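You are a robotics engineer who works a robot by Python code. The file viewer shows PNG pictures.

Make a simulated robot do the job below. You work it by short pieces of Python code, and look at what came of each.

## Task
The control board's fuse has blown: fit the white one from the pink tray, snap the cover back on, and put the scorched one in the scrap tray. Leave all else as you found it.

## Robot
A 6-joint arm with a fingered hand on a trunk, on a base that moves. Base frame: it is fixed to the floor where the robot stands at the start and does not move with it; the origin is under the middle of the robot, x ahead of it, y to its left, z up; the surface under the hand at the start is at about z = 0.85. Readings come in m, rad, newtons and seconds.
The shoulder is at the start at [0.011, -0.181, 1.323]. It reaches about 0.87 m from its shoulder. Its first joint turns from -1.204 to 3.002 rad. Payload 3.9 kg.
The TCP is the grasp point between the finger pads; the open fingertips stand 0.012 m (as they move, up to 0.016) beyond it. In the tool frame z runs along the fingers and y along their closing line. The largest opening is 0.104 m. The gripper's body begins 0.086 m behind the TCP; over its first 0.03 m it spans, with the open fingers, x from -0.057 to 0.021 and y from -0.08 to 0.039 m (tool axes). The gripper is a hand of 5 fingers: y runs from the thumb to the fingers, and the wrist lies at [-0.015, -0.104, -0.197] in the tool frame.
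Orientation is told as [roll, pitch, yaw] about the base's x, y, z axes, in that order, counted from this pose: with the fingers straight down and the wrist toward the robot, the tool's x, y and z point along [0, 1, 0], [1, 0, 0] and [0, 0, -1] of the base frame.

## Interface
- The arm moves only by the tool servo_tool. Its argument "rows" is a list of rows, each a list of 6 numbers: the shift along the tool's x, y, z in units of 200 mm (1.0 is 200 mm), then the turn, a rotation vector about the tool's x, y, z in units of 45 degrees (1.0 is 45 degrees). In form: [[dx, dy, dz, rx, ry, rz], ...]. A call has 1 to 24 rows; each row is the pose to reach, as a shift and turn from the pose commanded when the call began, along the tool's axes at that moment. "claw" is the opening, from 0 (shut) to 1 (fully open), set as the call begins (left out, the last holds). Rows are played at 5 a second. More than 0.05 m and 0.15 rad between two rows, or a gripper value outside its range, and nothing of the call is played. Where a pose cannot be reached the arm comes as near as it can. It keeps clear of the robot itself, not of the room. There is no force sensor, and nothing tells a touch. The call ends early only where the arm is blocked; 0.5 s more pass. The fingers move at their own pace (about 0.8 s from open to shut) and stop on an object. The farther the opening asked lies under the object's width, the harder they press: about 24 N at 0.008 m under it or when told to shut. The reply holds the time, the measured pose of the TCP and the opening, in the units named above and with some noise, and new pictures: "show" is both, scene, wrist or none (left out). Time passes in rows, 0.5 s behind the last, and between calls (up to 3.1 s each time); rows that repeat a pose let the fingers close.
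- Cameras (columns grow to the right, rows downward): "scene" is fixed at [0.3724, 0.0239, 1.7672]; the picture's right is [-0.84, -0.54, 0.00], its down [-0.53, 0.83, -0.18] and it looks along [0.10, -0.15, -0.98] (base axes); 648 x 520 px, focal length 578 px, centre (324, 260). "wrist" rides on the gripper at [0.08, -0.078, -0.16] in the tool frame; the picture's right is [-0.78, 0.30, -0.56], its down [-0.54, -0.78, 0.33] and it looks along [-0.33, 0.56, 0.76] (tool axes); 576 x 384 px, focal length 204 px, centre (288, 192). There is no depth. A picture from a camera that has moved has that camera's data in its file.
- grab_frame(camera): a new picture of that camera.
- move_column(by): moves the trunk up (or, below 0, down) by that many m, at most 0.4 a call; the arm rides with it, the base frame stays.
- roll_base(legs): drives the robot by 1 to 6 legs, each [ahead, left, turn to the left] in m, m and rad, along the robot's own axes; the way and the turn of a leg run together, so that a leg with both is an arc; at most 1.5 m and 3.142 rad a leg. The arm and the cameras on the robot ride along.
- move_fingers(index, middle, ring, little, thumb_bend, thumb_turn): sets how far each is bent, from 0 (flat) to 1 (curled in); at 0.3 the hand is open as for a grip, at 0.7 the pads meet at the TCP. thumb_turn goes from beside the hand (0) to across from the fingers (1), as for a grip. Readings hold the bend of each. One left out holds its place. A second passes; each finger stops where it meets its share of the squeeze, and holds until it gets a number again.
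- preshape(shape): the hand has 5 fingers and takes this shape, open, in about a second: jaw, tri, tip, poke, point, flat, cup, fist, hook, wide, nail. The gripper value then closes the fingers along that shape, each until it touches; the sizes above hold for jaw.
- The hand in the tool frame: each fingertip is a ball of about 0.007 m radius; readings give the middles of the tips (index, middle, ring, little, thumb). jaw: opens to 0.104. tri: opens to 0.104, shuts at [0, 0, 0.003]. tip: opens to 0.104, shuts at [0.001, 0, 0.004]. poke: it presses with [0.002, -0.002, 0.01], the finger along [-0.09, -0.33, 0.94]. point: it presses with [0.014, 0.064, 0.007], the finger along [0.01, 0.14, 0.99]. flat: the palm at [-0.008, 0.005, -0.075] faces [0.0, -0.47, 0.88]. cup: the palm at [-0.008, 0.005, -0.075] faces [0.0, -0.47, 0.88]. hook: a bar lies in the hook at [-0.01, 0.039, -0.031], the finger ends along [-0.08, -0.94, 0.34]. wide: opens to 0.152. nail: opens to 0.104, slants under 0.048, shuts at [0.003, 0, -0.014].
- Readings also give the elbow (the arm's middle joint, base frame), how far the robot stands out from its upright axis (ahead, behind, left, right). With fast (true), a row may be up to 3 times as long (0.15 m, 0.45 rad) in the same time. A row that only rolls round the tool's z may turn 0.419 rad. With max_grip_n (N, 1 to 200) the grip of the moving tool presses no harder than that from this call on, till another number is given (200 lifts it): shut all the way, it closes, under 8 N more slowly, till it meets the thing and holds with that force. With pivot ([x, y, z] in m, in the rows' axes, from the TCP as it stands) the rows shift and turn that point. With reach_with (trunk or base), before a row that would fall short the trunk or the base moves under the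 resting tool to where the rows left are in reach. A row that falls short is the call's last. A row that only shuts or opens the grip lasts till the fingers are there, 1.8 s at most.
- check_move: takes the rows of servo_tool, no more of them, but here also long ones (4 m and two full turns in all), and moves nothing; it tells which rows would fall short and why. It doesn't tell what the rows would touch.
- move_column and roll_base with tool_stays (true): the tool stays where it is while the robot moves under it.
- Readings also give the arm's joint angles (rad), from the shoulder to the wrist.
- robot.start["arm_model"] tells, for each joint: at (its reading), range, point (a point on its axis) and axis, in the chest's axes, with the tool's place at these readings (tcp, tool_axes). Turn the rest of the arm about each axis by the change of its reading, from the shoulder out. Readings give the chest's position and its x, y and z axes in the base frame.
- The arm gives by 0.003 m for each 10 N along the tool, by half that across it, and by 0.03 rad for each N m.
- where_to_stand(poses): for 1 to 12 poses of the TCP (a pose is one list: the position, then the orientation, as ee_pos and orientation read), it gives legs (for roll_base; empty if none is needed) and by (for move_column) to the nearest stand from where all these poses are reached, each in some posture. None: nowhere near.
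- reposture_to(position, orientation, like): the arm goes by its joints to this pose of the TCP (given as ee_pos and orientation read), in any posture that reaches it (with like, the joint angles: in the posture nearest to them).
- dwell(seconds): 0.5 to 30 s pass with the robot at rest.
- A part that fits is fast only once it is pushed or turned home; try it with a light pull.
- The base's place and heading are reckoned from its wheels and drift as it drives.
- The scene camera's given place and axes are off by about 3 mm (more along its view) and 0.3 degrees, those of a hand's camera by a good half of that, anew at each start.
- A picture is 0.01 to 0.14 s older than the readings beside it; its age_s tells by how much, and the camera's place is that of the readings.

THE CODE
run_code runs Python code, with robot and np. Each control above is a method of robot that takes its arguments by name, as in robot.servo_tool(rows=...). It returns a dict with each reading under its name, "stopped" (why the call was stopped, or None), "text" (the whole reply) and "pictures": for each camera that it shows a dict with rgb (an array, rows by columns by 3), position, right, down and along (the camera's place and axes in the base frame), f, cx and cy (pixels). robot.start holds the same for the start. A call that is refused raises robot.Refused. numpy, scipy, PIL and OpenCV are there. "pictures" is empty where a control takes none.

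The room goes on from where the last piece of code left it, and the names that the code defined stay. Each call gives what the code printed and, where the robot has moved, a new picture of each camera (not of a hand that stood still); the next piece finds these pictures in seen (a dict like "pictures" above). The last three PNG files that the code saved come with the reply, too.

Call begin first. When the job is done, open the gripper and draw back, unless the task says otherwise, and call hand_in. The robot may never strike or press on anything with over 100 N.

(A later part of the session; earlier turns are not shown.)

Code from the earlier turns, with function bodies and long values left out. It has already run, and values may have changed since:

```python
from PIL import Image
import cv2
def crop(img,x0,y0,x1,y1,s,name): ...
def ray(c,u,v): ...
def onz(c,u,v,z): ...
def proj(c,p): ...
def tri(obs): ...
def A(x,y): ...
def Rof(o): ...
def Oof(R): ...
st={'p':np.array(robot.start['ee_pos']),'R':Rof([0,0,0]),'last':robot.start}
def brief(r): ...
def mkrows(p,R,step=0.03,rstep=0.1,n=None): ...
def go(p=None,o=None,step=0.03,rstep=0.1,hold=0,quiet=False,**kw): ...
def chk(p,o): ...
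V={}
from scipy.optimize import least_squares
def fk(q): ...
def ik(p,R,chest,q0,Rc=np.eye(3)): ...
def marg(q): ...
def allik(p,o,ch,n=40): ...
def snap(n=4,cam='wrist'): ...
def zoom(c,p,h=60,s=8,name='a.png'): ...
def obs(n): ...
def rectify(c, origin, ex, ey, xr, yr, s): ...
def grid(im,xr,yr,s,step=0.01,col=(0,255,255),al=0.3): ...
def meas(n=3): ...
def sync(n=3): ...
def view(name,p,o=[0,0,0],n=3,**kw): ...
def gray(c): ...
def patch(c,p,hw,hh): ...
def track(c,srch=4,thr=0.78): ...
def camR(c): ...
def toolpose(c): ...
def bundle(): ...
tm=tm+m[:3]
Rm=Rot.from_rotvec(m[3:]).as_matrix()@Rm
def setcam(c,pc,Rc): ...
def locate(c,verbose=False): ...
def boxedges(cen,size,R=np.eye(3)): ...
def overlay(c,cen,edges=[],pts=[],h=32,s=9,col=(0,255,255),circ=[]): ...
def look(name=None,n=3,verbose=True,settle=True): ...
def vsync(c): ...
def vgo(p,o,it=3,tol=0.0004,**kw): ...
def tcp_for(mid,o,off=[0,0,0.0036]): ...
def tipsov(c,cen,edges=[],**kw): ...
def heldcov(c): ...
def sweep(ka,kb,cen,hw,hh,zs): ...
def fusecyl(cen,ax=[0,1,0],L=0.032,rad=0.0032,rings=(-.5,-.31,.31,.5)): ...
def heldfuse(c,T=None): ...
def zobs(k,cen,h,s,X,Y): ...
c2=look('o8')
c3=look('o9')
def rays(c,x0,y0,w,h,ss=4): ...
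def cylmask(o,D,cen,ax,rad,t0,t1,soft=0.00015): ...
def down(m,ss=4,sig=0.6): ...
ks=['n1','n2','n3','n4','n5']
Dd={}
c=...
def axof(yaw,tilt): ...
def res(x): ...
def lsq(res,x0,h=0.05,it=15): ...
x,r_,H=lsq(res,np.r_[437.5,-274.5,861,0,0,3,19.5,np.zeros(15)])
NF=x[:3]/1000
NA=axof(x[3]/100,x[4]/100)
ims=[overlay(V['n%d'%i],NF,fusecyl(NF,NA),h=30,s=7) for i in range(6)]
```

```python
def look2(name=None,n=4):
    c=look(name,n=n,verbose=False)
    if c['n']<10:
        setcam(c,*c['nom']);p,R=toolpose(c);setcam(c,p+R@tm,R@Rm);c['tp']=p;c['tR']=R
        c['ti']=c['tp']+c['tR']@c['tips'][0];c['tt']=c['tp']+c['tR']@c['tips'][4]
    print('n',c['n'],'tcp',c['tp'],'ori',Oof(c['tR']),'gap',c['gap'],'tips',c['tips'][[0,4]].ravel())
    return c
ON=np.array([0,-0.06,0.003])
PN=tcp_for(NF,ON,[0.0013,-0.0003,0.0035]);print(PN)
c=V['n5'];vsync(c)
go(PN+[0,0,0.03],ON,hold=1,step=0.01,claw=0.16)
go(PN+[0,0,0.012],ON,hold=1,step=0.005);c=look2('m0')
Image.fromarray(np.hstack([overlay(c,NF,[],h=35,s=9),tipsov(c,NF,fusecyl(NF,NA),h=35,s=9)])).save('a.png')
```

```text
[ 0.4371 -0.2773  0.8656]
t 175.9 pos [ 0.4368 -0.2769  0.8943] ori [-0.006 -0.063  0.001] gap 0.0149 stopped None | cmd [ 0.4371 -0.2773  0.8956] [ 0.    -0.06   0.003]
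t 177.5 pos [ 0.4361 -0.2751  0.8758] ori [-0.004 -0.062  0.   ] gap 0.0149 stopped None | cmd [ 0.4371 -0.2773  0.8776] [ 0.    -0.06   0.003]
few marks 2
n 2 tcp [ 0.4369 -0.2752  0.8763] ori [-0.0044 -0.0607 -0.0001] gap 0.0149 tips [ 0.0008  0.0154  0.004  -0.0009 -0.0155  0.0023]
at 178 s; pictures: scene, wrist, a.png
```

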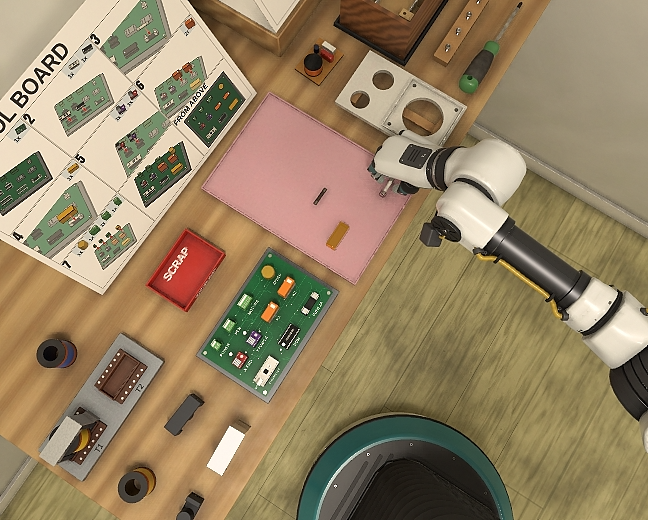

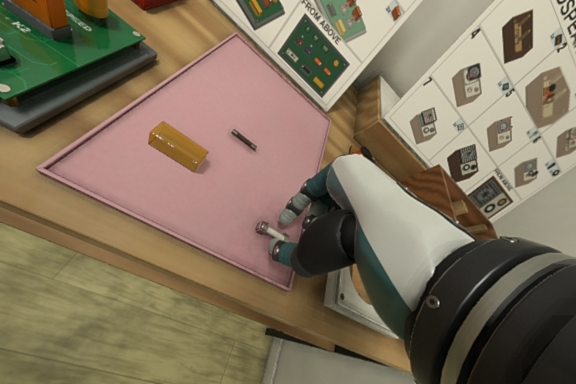

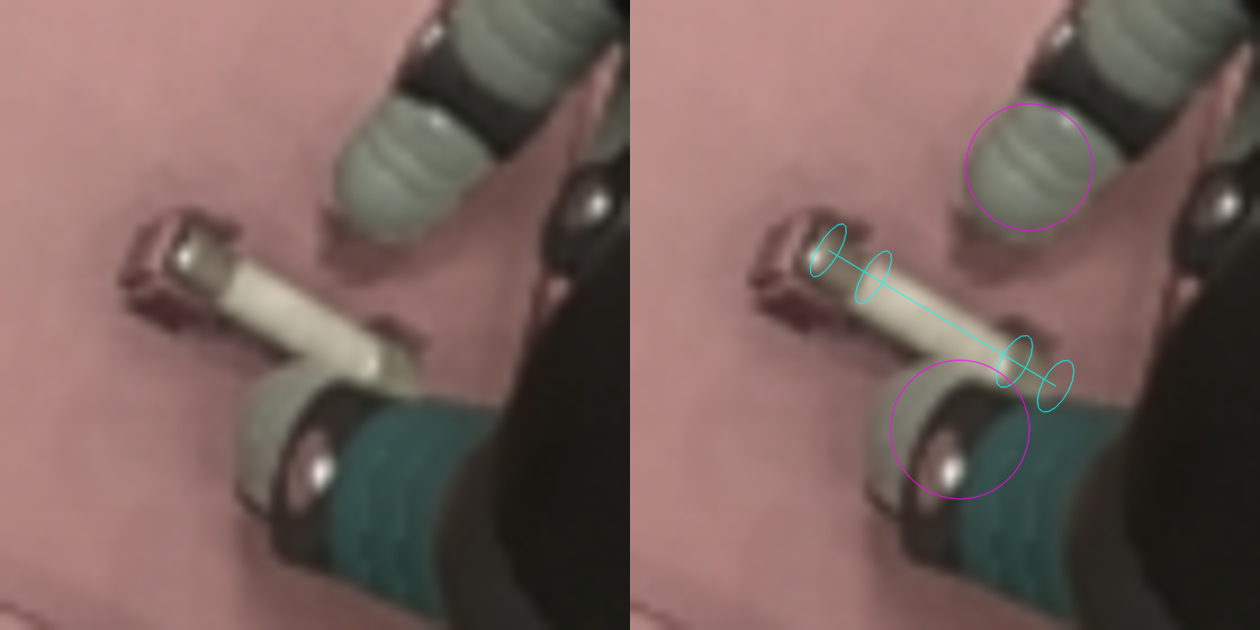

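```python
NF=NF+[-0.0002,0.0001,-0.0005]
PN=tcp_for(NF,ON,[0.0011,-0.0003,0.0035])
vsync(c)
go(PN,ON,hold=1,step=0.003);c=look2('m1')
print('err',(c['tp']-PN)*1000)
Image.fromarray(np.hstack([overlay(c,NF,[],h=35,s=9),tipsov(c,NF,fusecyl(NF,NA),h=35,s=9)])).save('a.png')
```

```text
t 179.5 pos [ 0.4371 -0.2791  0.8662] ori [ 0.003 -0.058  0.011] gap 0.0181 stopped None | cmd [ 0.4369 -0.277   0.8651] [ 0.    -0.06   0.003]
few marks 2
n 2 tcp [ 0.4377 -0.2782  0.8663] ori [ 0.003  -0.0573  0.0103] gap 0.0185 tips [ 0.0008  0.0154  0.004   0.0005 -0.017   0.0022]
err [ 0.7918 -1.2613  1.2104]
at 180 s; pictures: scene, wrist, a.png
```

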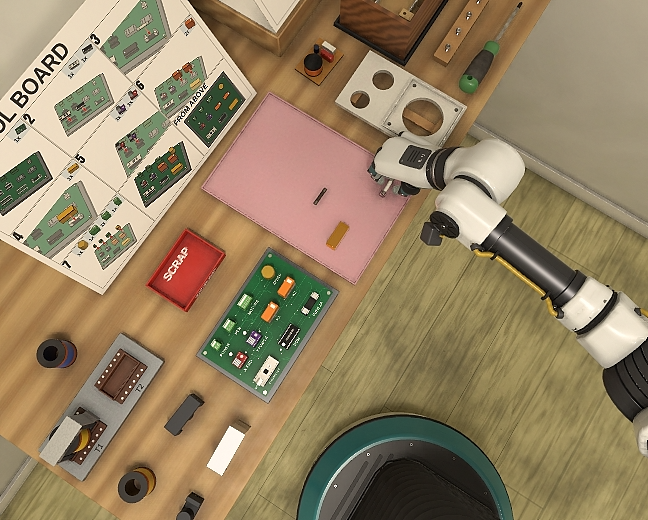

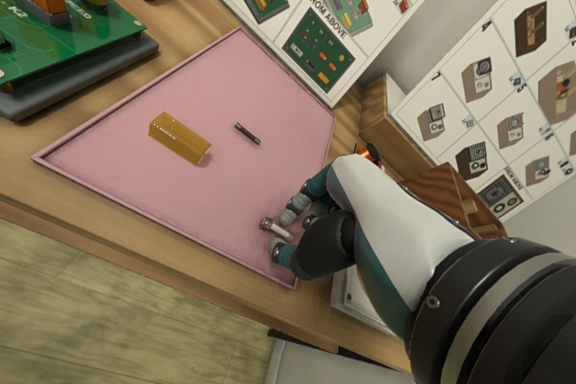

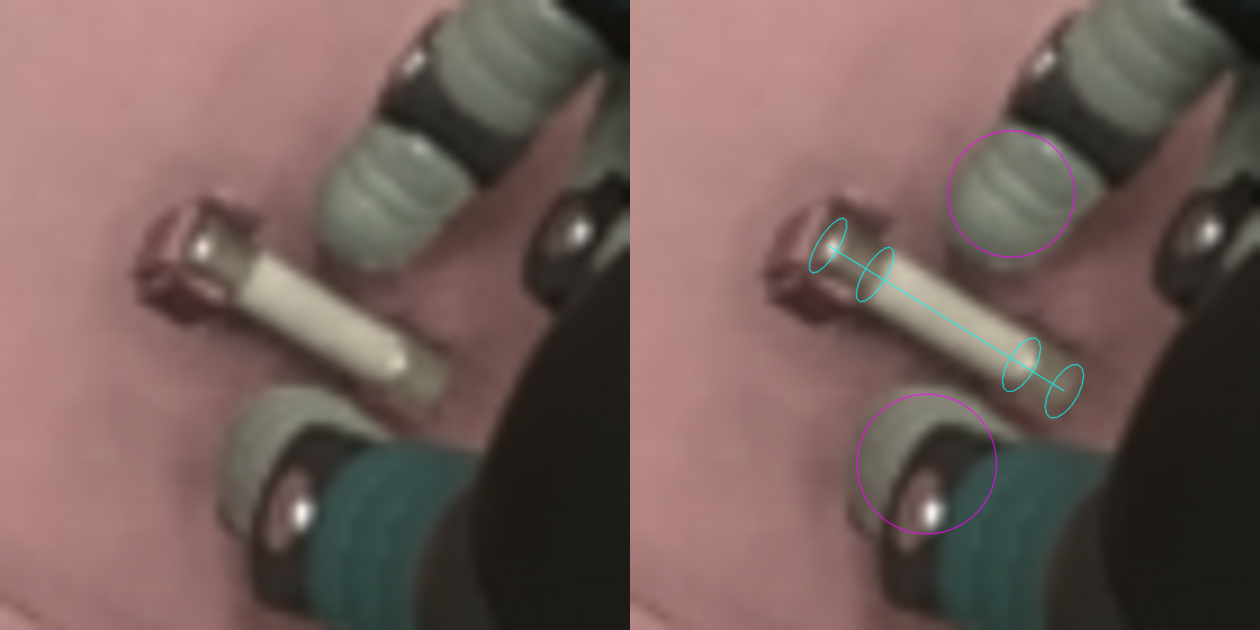

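```python
def handcrop(c,s=9,box=(250,195,320,265)):
    return np.array(Image.fromarray(c['rgb']).crop(box).resize(((box[2]-box[0])*s,(box[3]-box[1])*s),Image.BICUBIC))
a=handcrop(V['m0']);b=handcrop(V['m1'])
Image.fromarray(np.vstack([np.hstack([a,b]),np.hstack([handcrop(V['o1']),handcrop(V['o2'])])])).save('a.png')
```

```text
at 180 s; pictures: a.png
```

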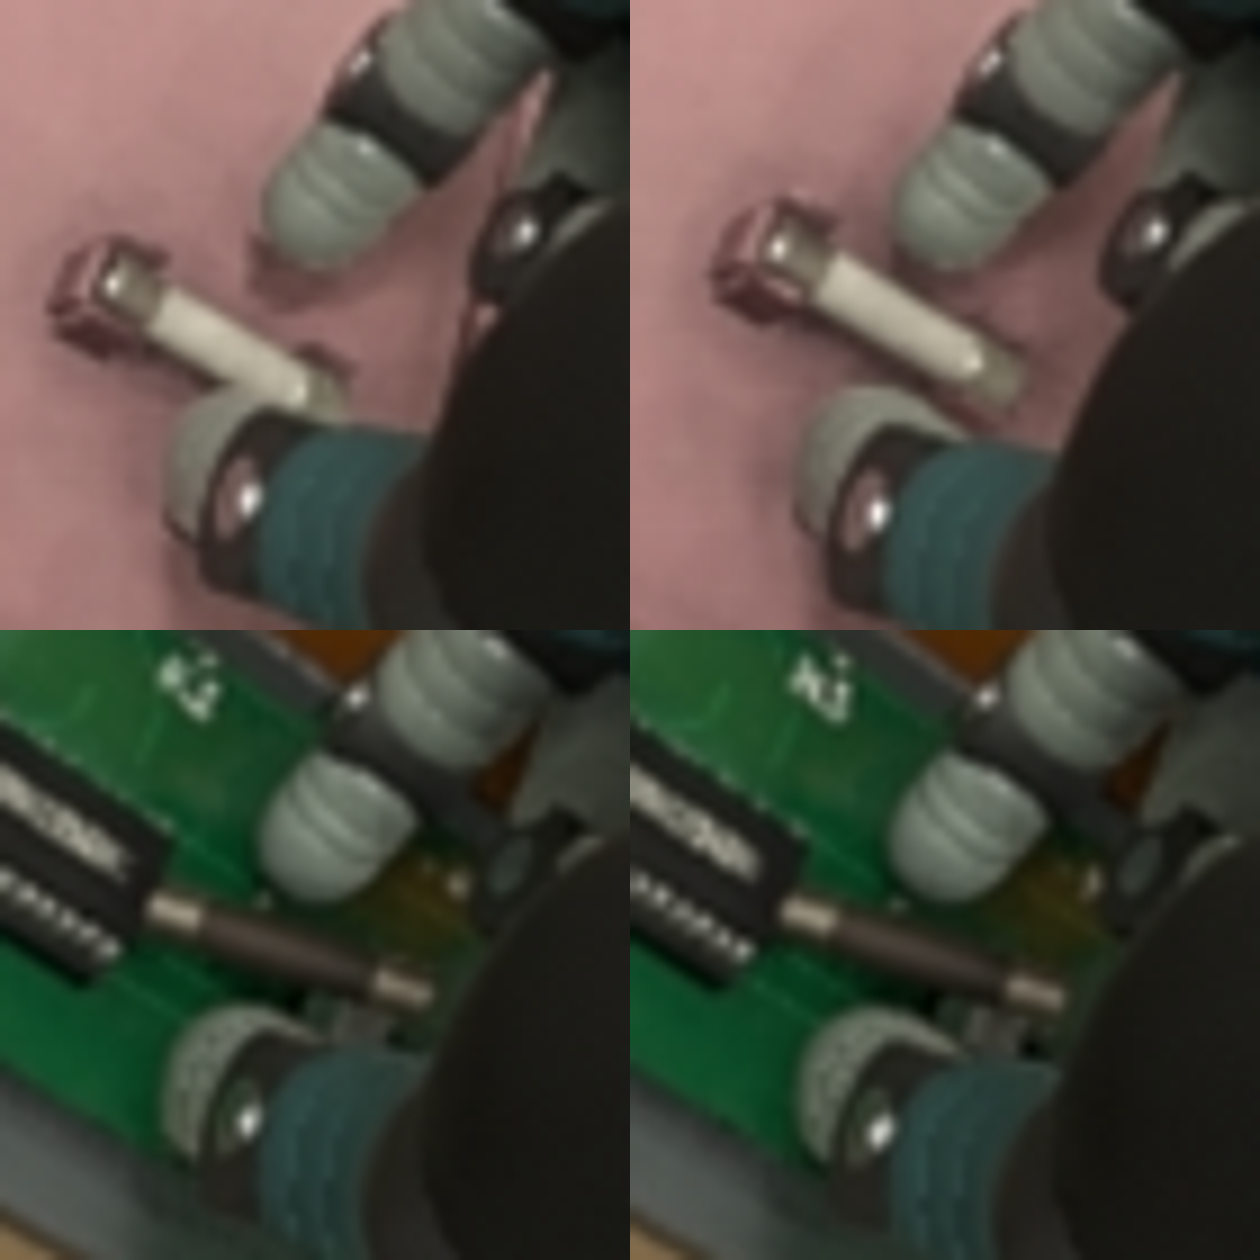

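```python
go(st['p']+[0,0.0012,0.0012],hold=1);c=look2('m2')
Image.fromarray(np.hstack([handcrop(V['m1']),handcrop(c)])).save('a.png')
```

```text
t 180.5 pos [ 0.4379 -0.2776  0.8671] ori [ 0.003 -0.058  0.011] gap 0.0164 stopped None | cmd [ 0.4369 -0.2758  0.8663] [ 0.    -0.06   0.003]
few marks 2
n 2 tcp [ 0.4374 -0.2779  0.8668] ori [ 0.0028 -0.0562  0.0099] gap 0.0164 tips [ 0.0008  0.0154  0.004  -0.0006 -0.0163  0.0026]
at 181 s; pictures: scene, wrist, a.png
```

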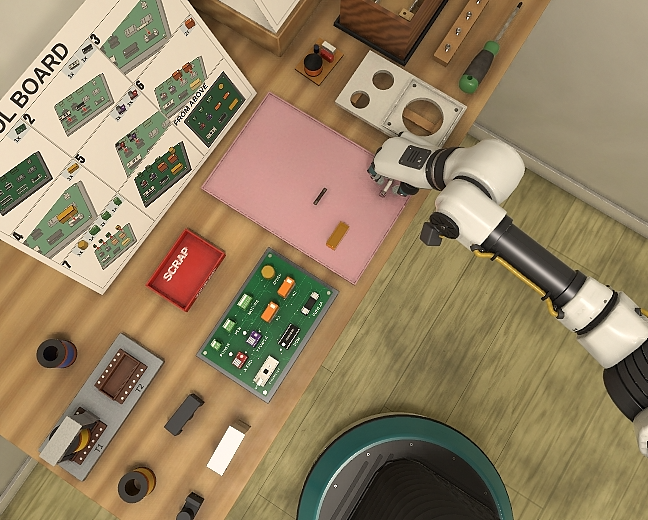

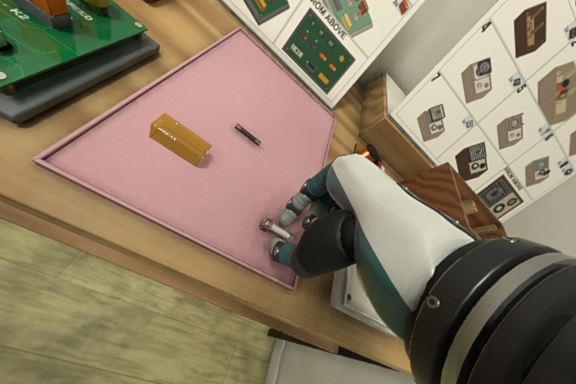

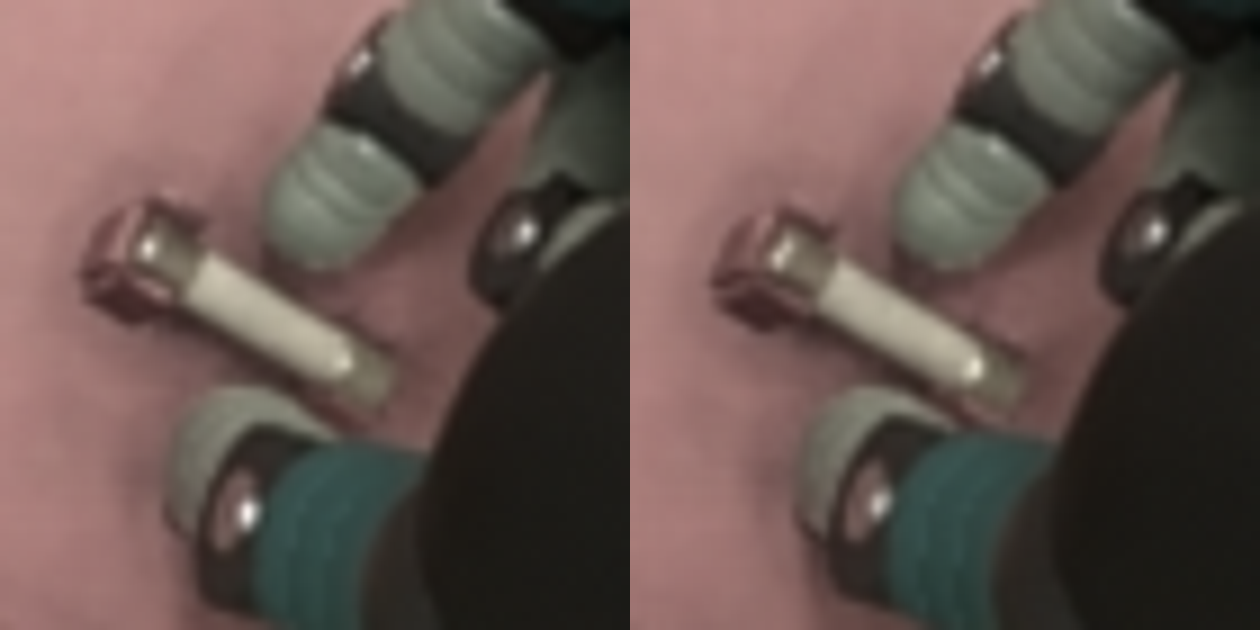

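```python
go(st['p']+[0,0.0008,0.0],hold=1);c0=look2('m3')
r=go(hold=8,claw=0.0,max_grip_n=5);c=look2('m4')
Image.fromarray(np.hstack([handcrop(c0),handcrop(c)])).save('a.png')
```

```text
t 181.6 pos [ 0.4359 -0.2752  0.8664] ori [ 0.003 -0.058  0.009] gap 0.0163 stopped None | cmd [ 0.4369 -0.275   0.8663] [ 0.    -0.06   0.003]
few marks 2
n 2 tcp [ 0.4361 -0.2757  0.8666] ori [ 0.0031 -0.056   0.0093] gap 0.0166 tips [ 0.0008  0.0154  0.004  -0.0006 -0.0163  0.0026]
t 184.8 pos [ 0.4361 -0.2752  0.866 ] ori [ 0.003 -0.058  0.009] gap 0.002 stopped None | cmd [ 0.4369 -0.275   0.8663] [ 0.    -0.06   0.003]
few marks 2
n 2 tcp [ 0.4363 -0.2757  0.8663] ori [ 0.0032 -0.0564  0.0089] gap 0.002 tips [ 0.001   0.0073  0.0032 -0.0007 -0.0087  0.0034]
at 185 s; pictures: scene, wrist, a.png
```

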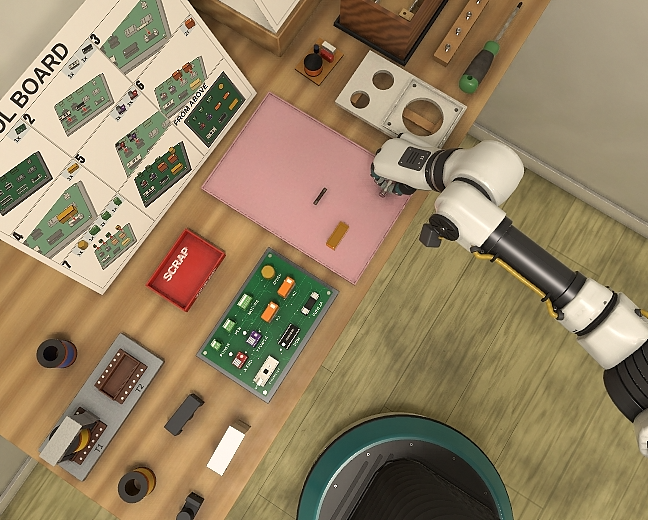

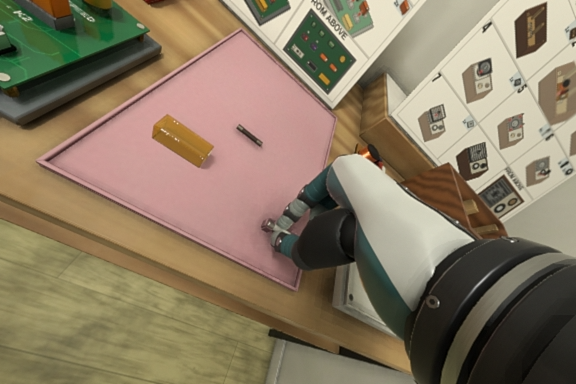

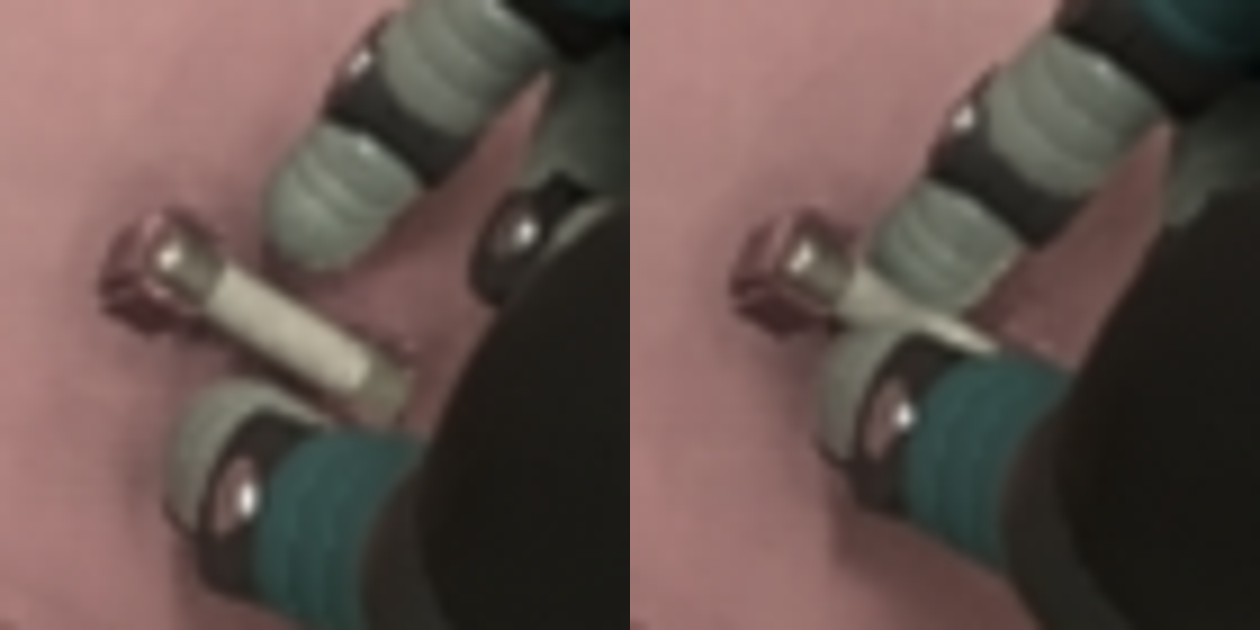

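```python
go(st['p']+[0,0,0.012],hold=1,step=0.0015);c0=look2('m5')
go(st['p']+[0,0,0.025],hold=1,step=0.005);c=look2('m6',n=8)
Image.fromarray(np.hstack([handcrop(c0),handcrop(c)])).save('a.png')
```

```text
t 187.2 pos [ 0.4377 -0.2754  0.8768] ori [ 0.003 -0.058  0.009] gap 0.0022 stopped None | cmd [ 0.4369 -0.275   0.8783] [ 0.    -0.06   0.003]
few marks 3
n 3 tcp [ 0.4379 -0.2756  0.8774] ori [ 0.0037 -0.0568  0.0086] gap 0.0022 tips [ 0.001   0.0073  0.0032 -0.0007 -0.0087  0.0034]
t 189.1 pos [ 0.4378 -0.2766  0.9022] ori [ 0.003 -0.058  0.009] gap 0.0022 stopped None | cmd [ 0.4369 -0.275   0.9033] [ 0.    -0.06   0.003]
few marks 4
n 4 tcp [ 0.4373 -0.2759  0.9023] ori [ 0.0029 -0.0579  0.0095] gap 0.0022 tips [ 0.001   0.0073  0.0032 -0.0007 -0.0087  0.0034]
at 190 s; pictures: scene, wrist, a.png
```

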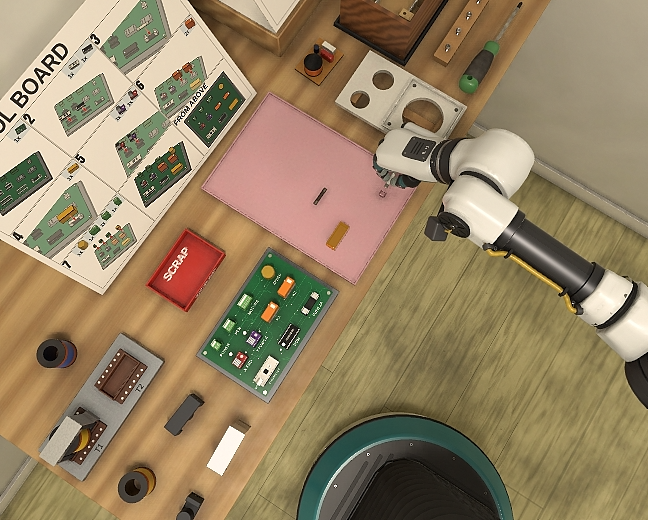

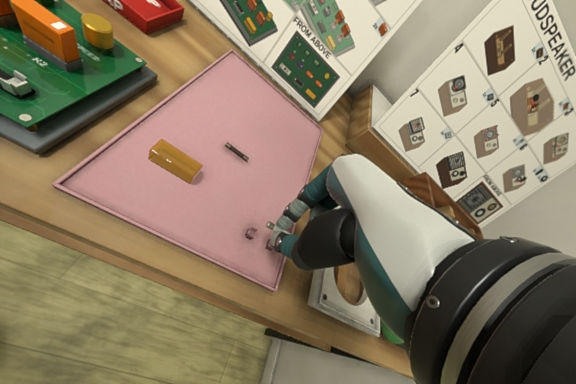

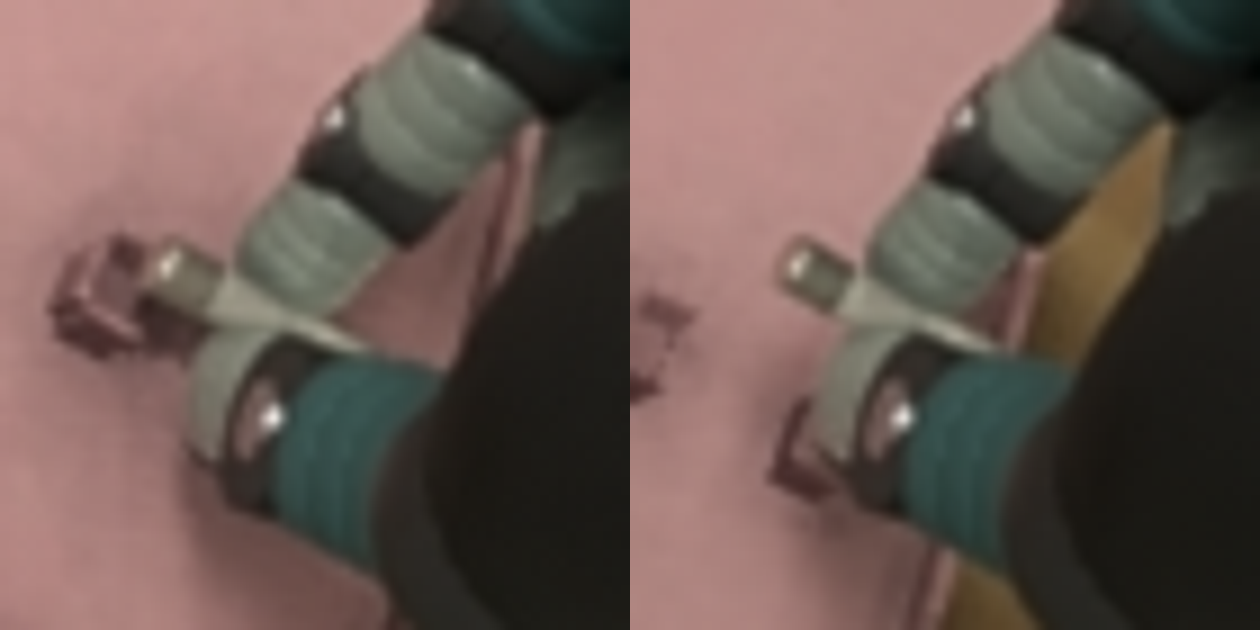

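```python
def toolcam(c):
    d={k:c[k] for k in ['rgb','f','cx','cy']};setcam(d,tm.copy(),Rm.copy());return d
# fit of the unoccluded fuse in m3 (still in cradle), in tool coordinates
c=V['m3'];tc=toolcam(c);x0,y0=258,207;Dm=rays(tc,x0,y0,46,46)
im=c['rgb'][y0:y0+46,x0:x0+46].astype(float)
T0=c['tR'].T@(NF-c['tp']);A0=c['tR'].T@NA;print('prior',T0*1000,A0)
def tax(a,b): v=np.array([1,a,b]);return v/np.linalg.norm(v)
def fcyl(T,A): return fusecyl(np.array(T),A)
def tov(c,T,A,s=14,box=(258,207,304,253)):
    tc=toolcam(c);im=np.array(Image.fromarray(c['rgb']).crop(box).resize(((box[2]-box[0])*s,(box[3]-box[1])*s),Image.BICUBIC));ov=im.copy()
    f=lambda p:tuple(int(round(a*16-8)) for a in (proj(tc,p)-box[:2])*s)
    T=np.array(T);A=np.array(A)
    E_=fusecyl(T,A,L=0.0318,rad=0.00317,rings=(-.5,-.305,.305,.5))
    n=np.cross(A,T-tm);n/=np.linalg.norm(n)
    E_+=[(T-A*.0159+sg*n*.00317,T+A*.0159+sg*n*.00317) for sg in(1,-1)]
    for a,b in E_: cv2.line(ov,f(a),f(b),(0,255,255),1,cv2.LINE_AA,4)
    return cv2.addWeighted(ov,.6,im,.4,0)
Image.fromarray(np.vstack([np.hstack([tov(V['m3'],T0,A0),tov(V['m4'],T0,A0)]),np.hstack([tov(V['m6'],T0,A0),handcrop(V['m6'],14,(258,207,304,253))])])).save('a.png')
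```

```text
prior [-0.2148  0.4255  5.0906] [ 0.9999  0.0072 -0.0144]
at 190 s; pictures: a.png
```

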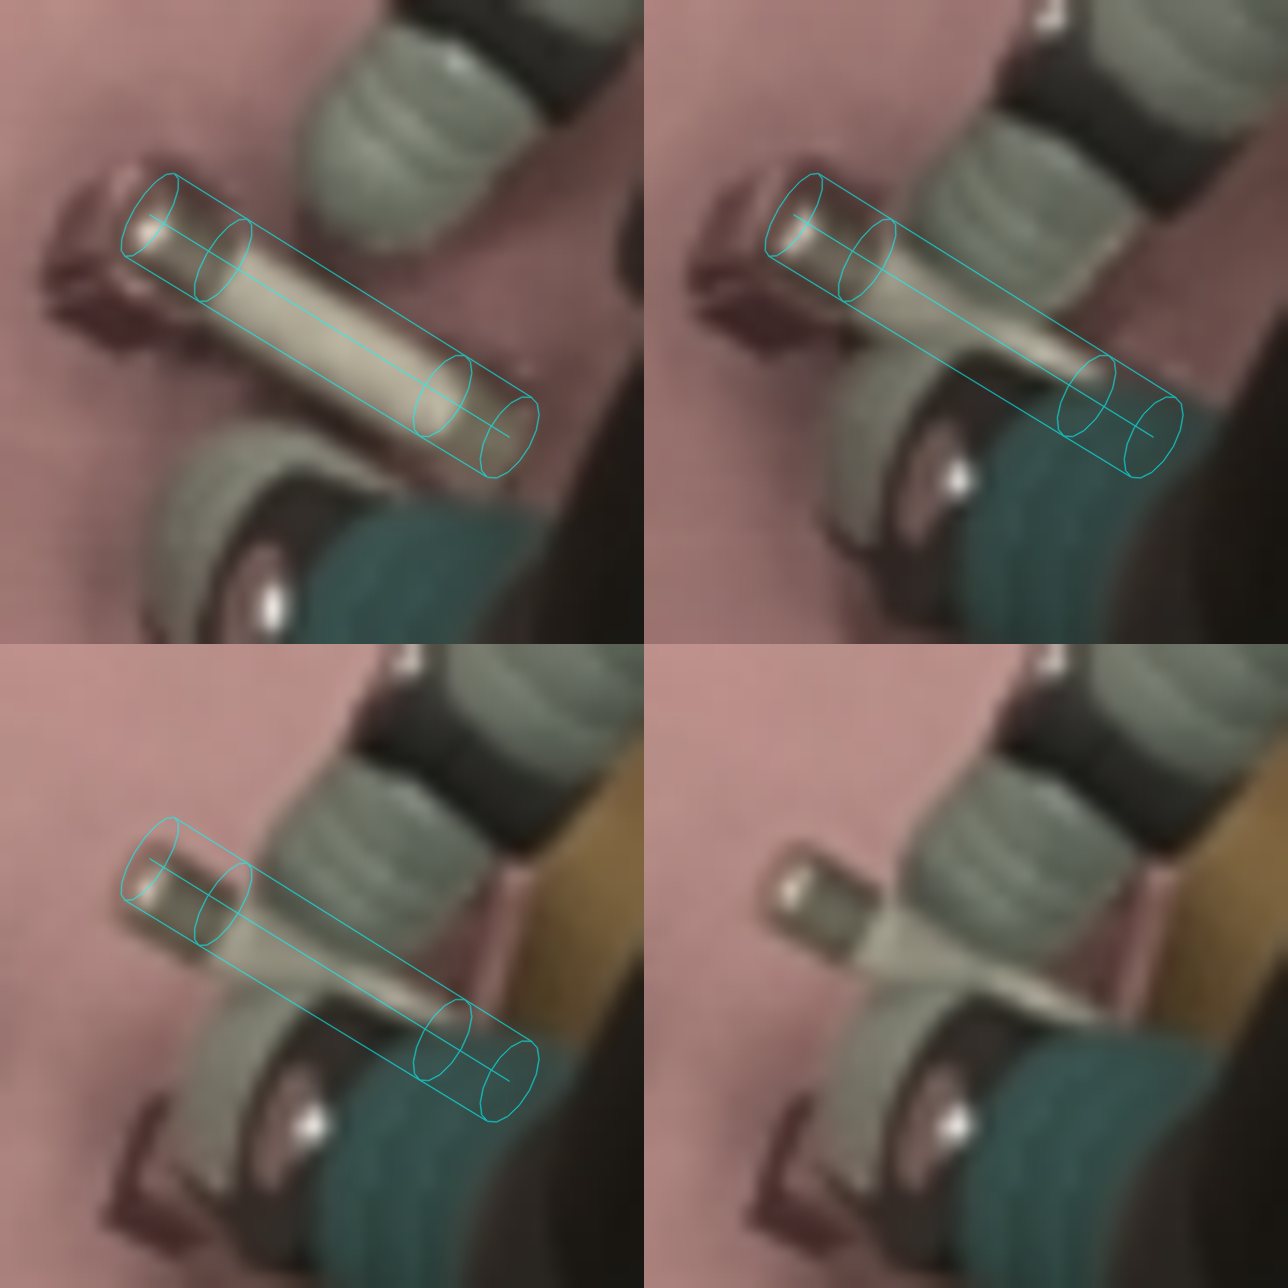

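```python
vsync(V['m6'])
go([0.44,-0.275,0.92],step=0.01,hold=0)
go([0.517,-0.125,0.915],[0,-0.06,0.002],step=0.015,hold=1);c=look2('e1',n=8);vsync(c)
go([0.45,-0.16,0.895],[0,-0.06,0.002],step=0.015,hold=1);c=look2('e2',n=8);vsync(c)
xr=(0.020,0.070);yr=(-0.450,-0.428)
ims=[grid(rectify(V[k],[0,0,0.883],[0,-1,0],[-1,0,0],xr,yr,22000),xr,yr,22000,step=0.005,al=.2) for k in ['e1','e2']]
Image.fromarray(np.vstack(ims)).save('a.png')
T1=np.array([-0.0001,-0.0009,0.0053]);A1=tax(0.0,-0.005)
Image.fromarray(np.hstack([tov(V['m6'],T1,A1),tov(V['e2'],T1,A1)])).save('b.png')
```

```text
t 190.4 pos [ 0.4397 -0.2745  0.9201] ori [ 0.003 -0.058  0.009] gap 0.0019 stopped None | cmd [ 0.44  -0.275  0.92 ] [ 0.0029 -0.0579  0.0095]
t 193.4 pos [ 0.5176 -0.1263  0.9179] ori [-0.002 -0.064  0.   ] gap 0.0 stopped None | cmd [ 0.517 -0.125  0.915] [ 0.    -0.06   0.002]
n 21 tcp [ 0.5182 -0.1256  0.9174] ori [-0.0023 -0.0611  0.0005] gap 0.0 tips [ 0.0017  0.0072  0.0048 -0.0007 -0.0087  0.0034]
t 195.7 pos [ 0.4494 -0.1596  0.895 ] ori [-0.002 -0.064  0.   ] gap 0.0 stopped None | cmd [ 0.45  -0.16   0.895] [ 0.    -0.06   0.002]
n 22 tcp [ 0.4491 -0.1601  0.8954] ori [-0.0029 -0.0624 -0.0001] gap 0.0 tips [ 0.0017  0.0072  0.0048  0.003  -0.0091  0.0033]
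at 196 s; pictures: scene, wrist, a.png, b.png
```

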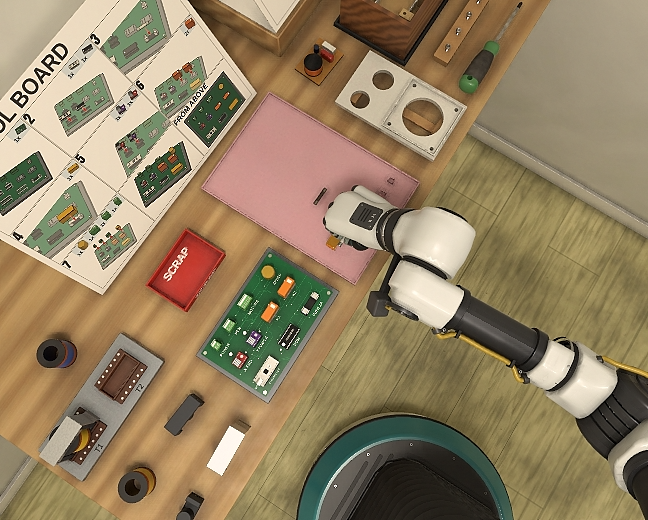

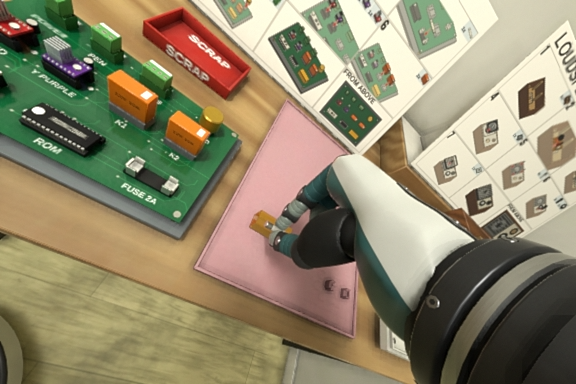

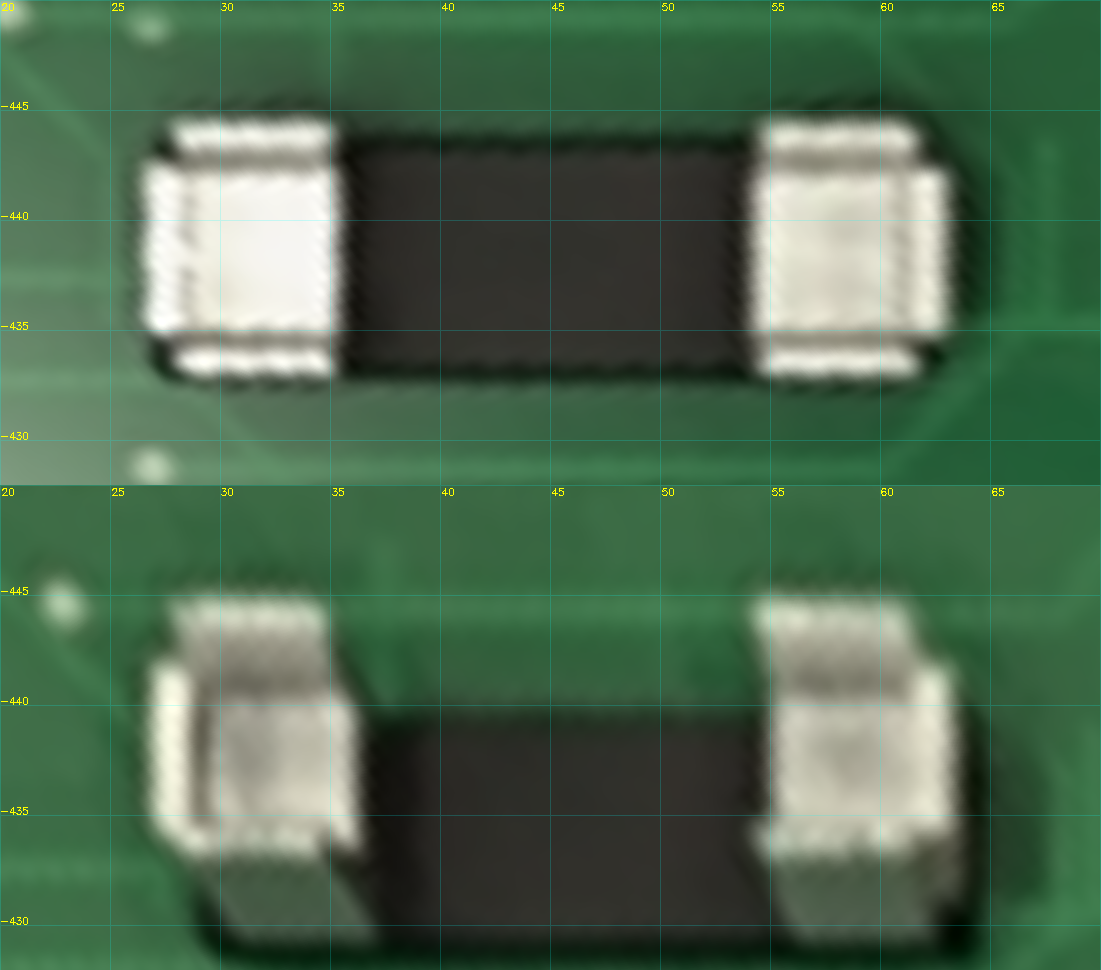

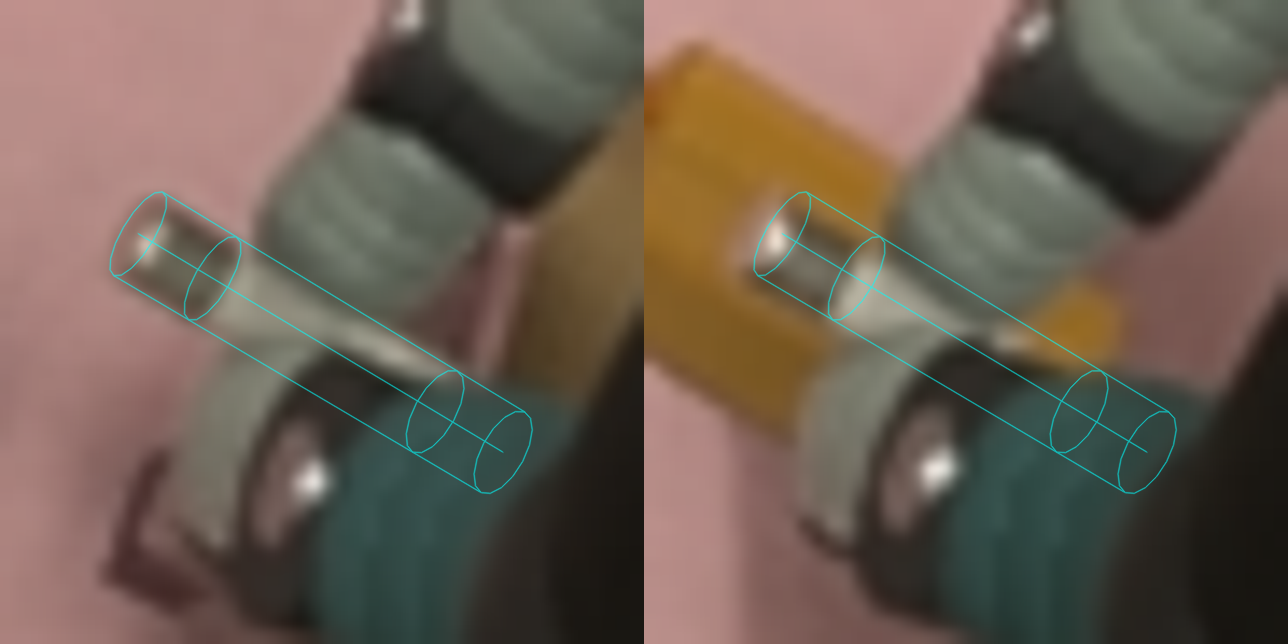

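```python
go([0.45,-0.22,0.89],step=0.015,hold=0,max_grip_n=2.5,claw=0.0)
go([0.45,-0.22,0.874],step=0.008,hold=0);c0=look2('e3',n=8)
robot.dwell(seconds=3);c=look2('e4',n=8)
Image.fromarray(np.vstack([np.hstack([tov(V['e1'],T1,A1),tov(V['e2'],T1,A1)]),np.hstack([tov(V['e3'],T1,A1),tov(V['e4'],T1,A1)])])).save('b.png')
```

```text
t 197.6 pos [ 0.4504 -0.2202  0.8881] ori [-0.001 -0.064  0.   ] gap 0.0 stopped None | cmd [ 0.45 -0.22  0.89] [-0.0029 -0.0624 -0.0001]
t 198.5 pos [ 0.4508 -0.2195  0.8724] ori [-0.002 -0.064  0.   ] gap 0.0 stopped None | cmd [ 0.45  -0.22   0.874] [-0.0029 -0.0624 -0.0001]
n 9 tcp [ 0.4507 -0.2197  0.8724] ori [-0.0026 -0.0629  0.0008] gap 0.0 tips [ 0.0015  0.008   0.005   0.0007 -0.0095  0.0046]
n 9 tcp [ 0.451  -0.2191  0.8735] ori [-0.0034 -0.0634  0.0007] gap 0.0008 tips [ 0.0009  0.0072  0.0054 -0.0001 -0.01    0.0027]
at 202 s; pictures: scene, wrist, b.png
```

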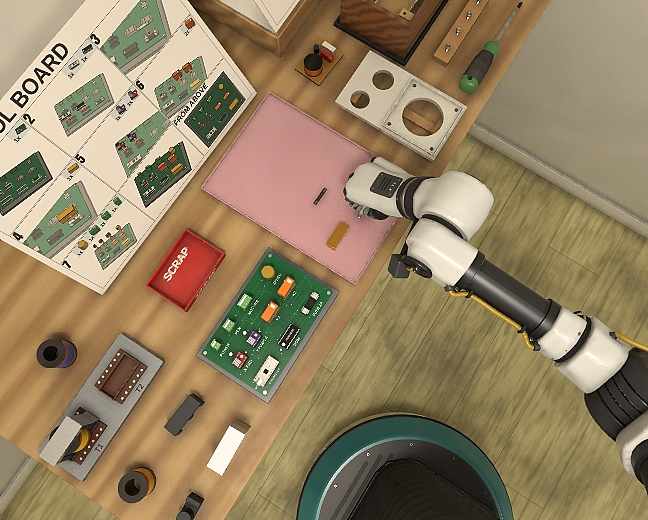

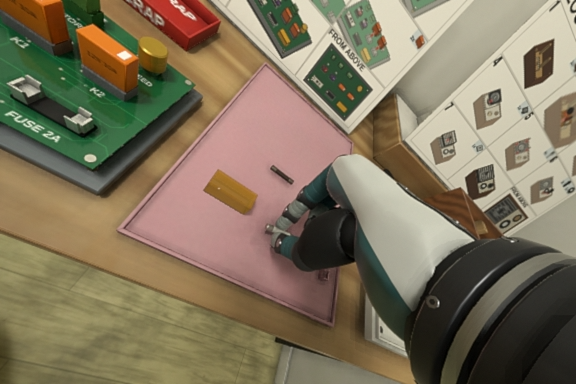

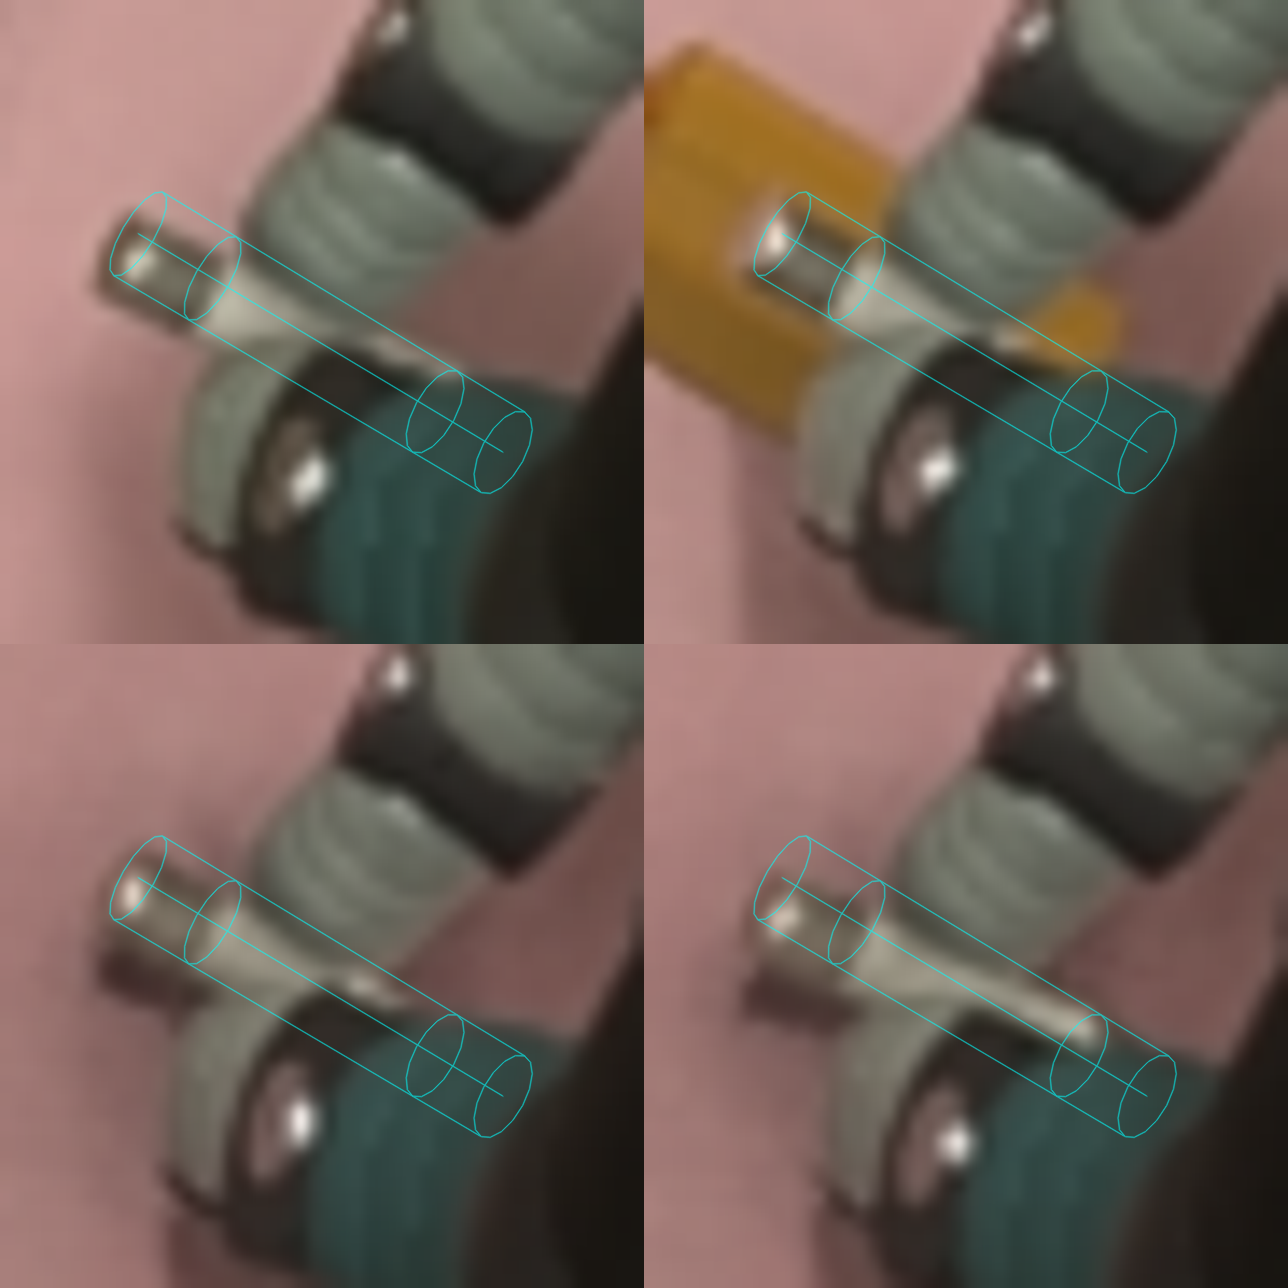

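```python
ims=[]
for i in range(6):
    r=robot.dwell(seconds=0.5);c=snap(3);print(r['finger_gap'],r['bend'],r['fingertips'][0],r['fingertips'][4]);ims.append(tov(c,T1,A1,s=9))
Image.fromarray(np.vstack([np.hstack(ims[:3]),np.hstack(ims[3:])])).save('b.png')
```

```text
0.0008 [0.68, 0.96, 0.99, 1.0, 0.68, 1.0] [0.0009, 0.0072, 0.0054] [-0.0001, -0.01, 0.0027]
0.0008 [0.68, 0.96, 0.99, 1.0, 0.68, 1.0] [0.0009, 0.0072, 0.0054] [-0.0001, -0.01, 0.0027]
0.0008 [0.68, 0.96, 0.99, 1.0, 0.68, 1.0] [0.0009, 0.0072, 0.0054] [-0.0001, -0.01, 0.0027]
0.0008 [0.68, 0.96, 0.99, 1.0, 0.68, 1.0] [0.0009, 0.0072, 0.0054] [-0.0001, -0.01, 0.0027]
0.0018 [0.69, 0.96, 0.99, 1.0, 0.69, 1.0] [0.0012, 0.0077, 0.0039] [0.0008, -0.009, 0.003]
0.0019 [0.68, 0.96, 0.99, 1.0, 0.69, 1.0] [0.0012, 0.0077, 0.0039] [0.0008, -0.009, 0.003]
at 206 s; pictures: scene, wrist, b.png
```

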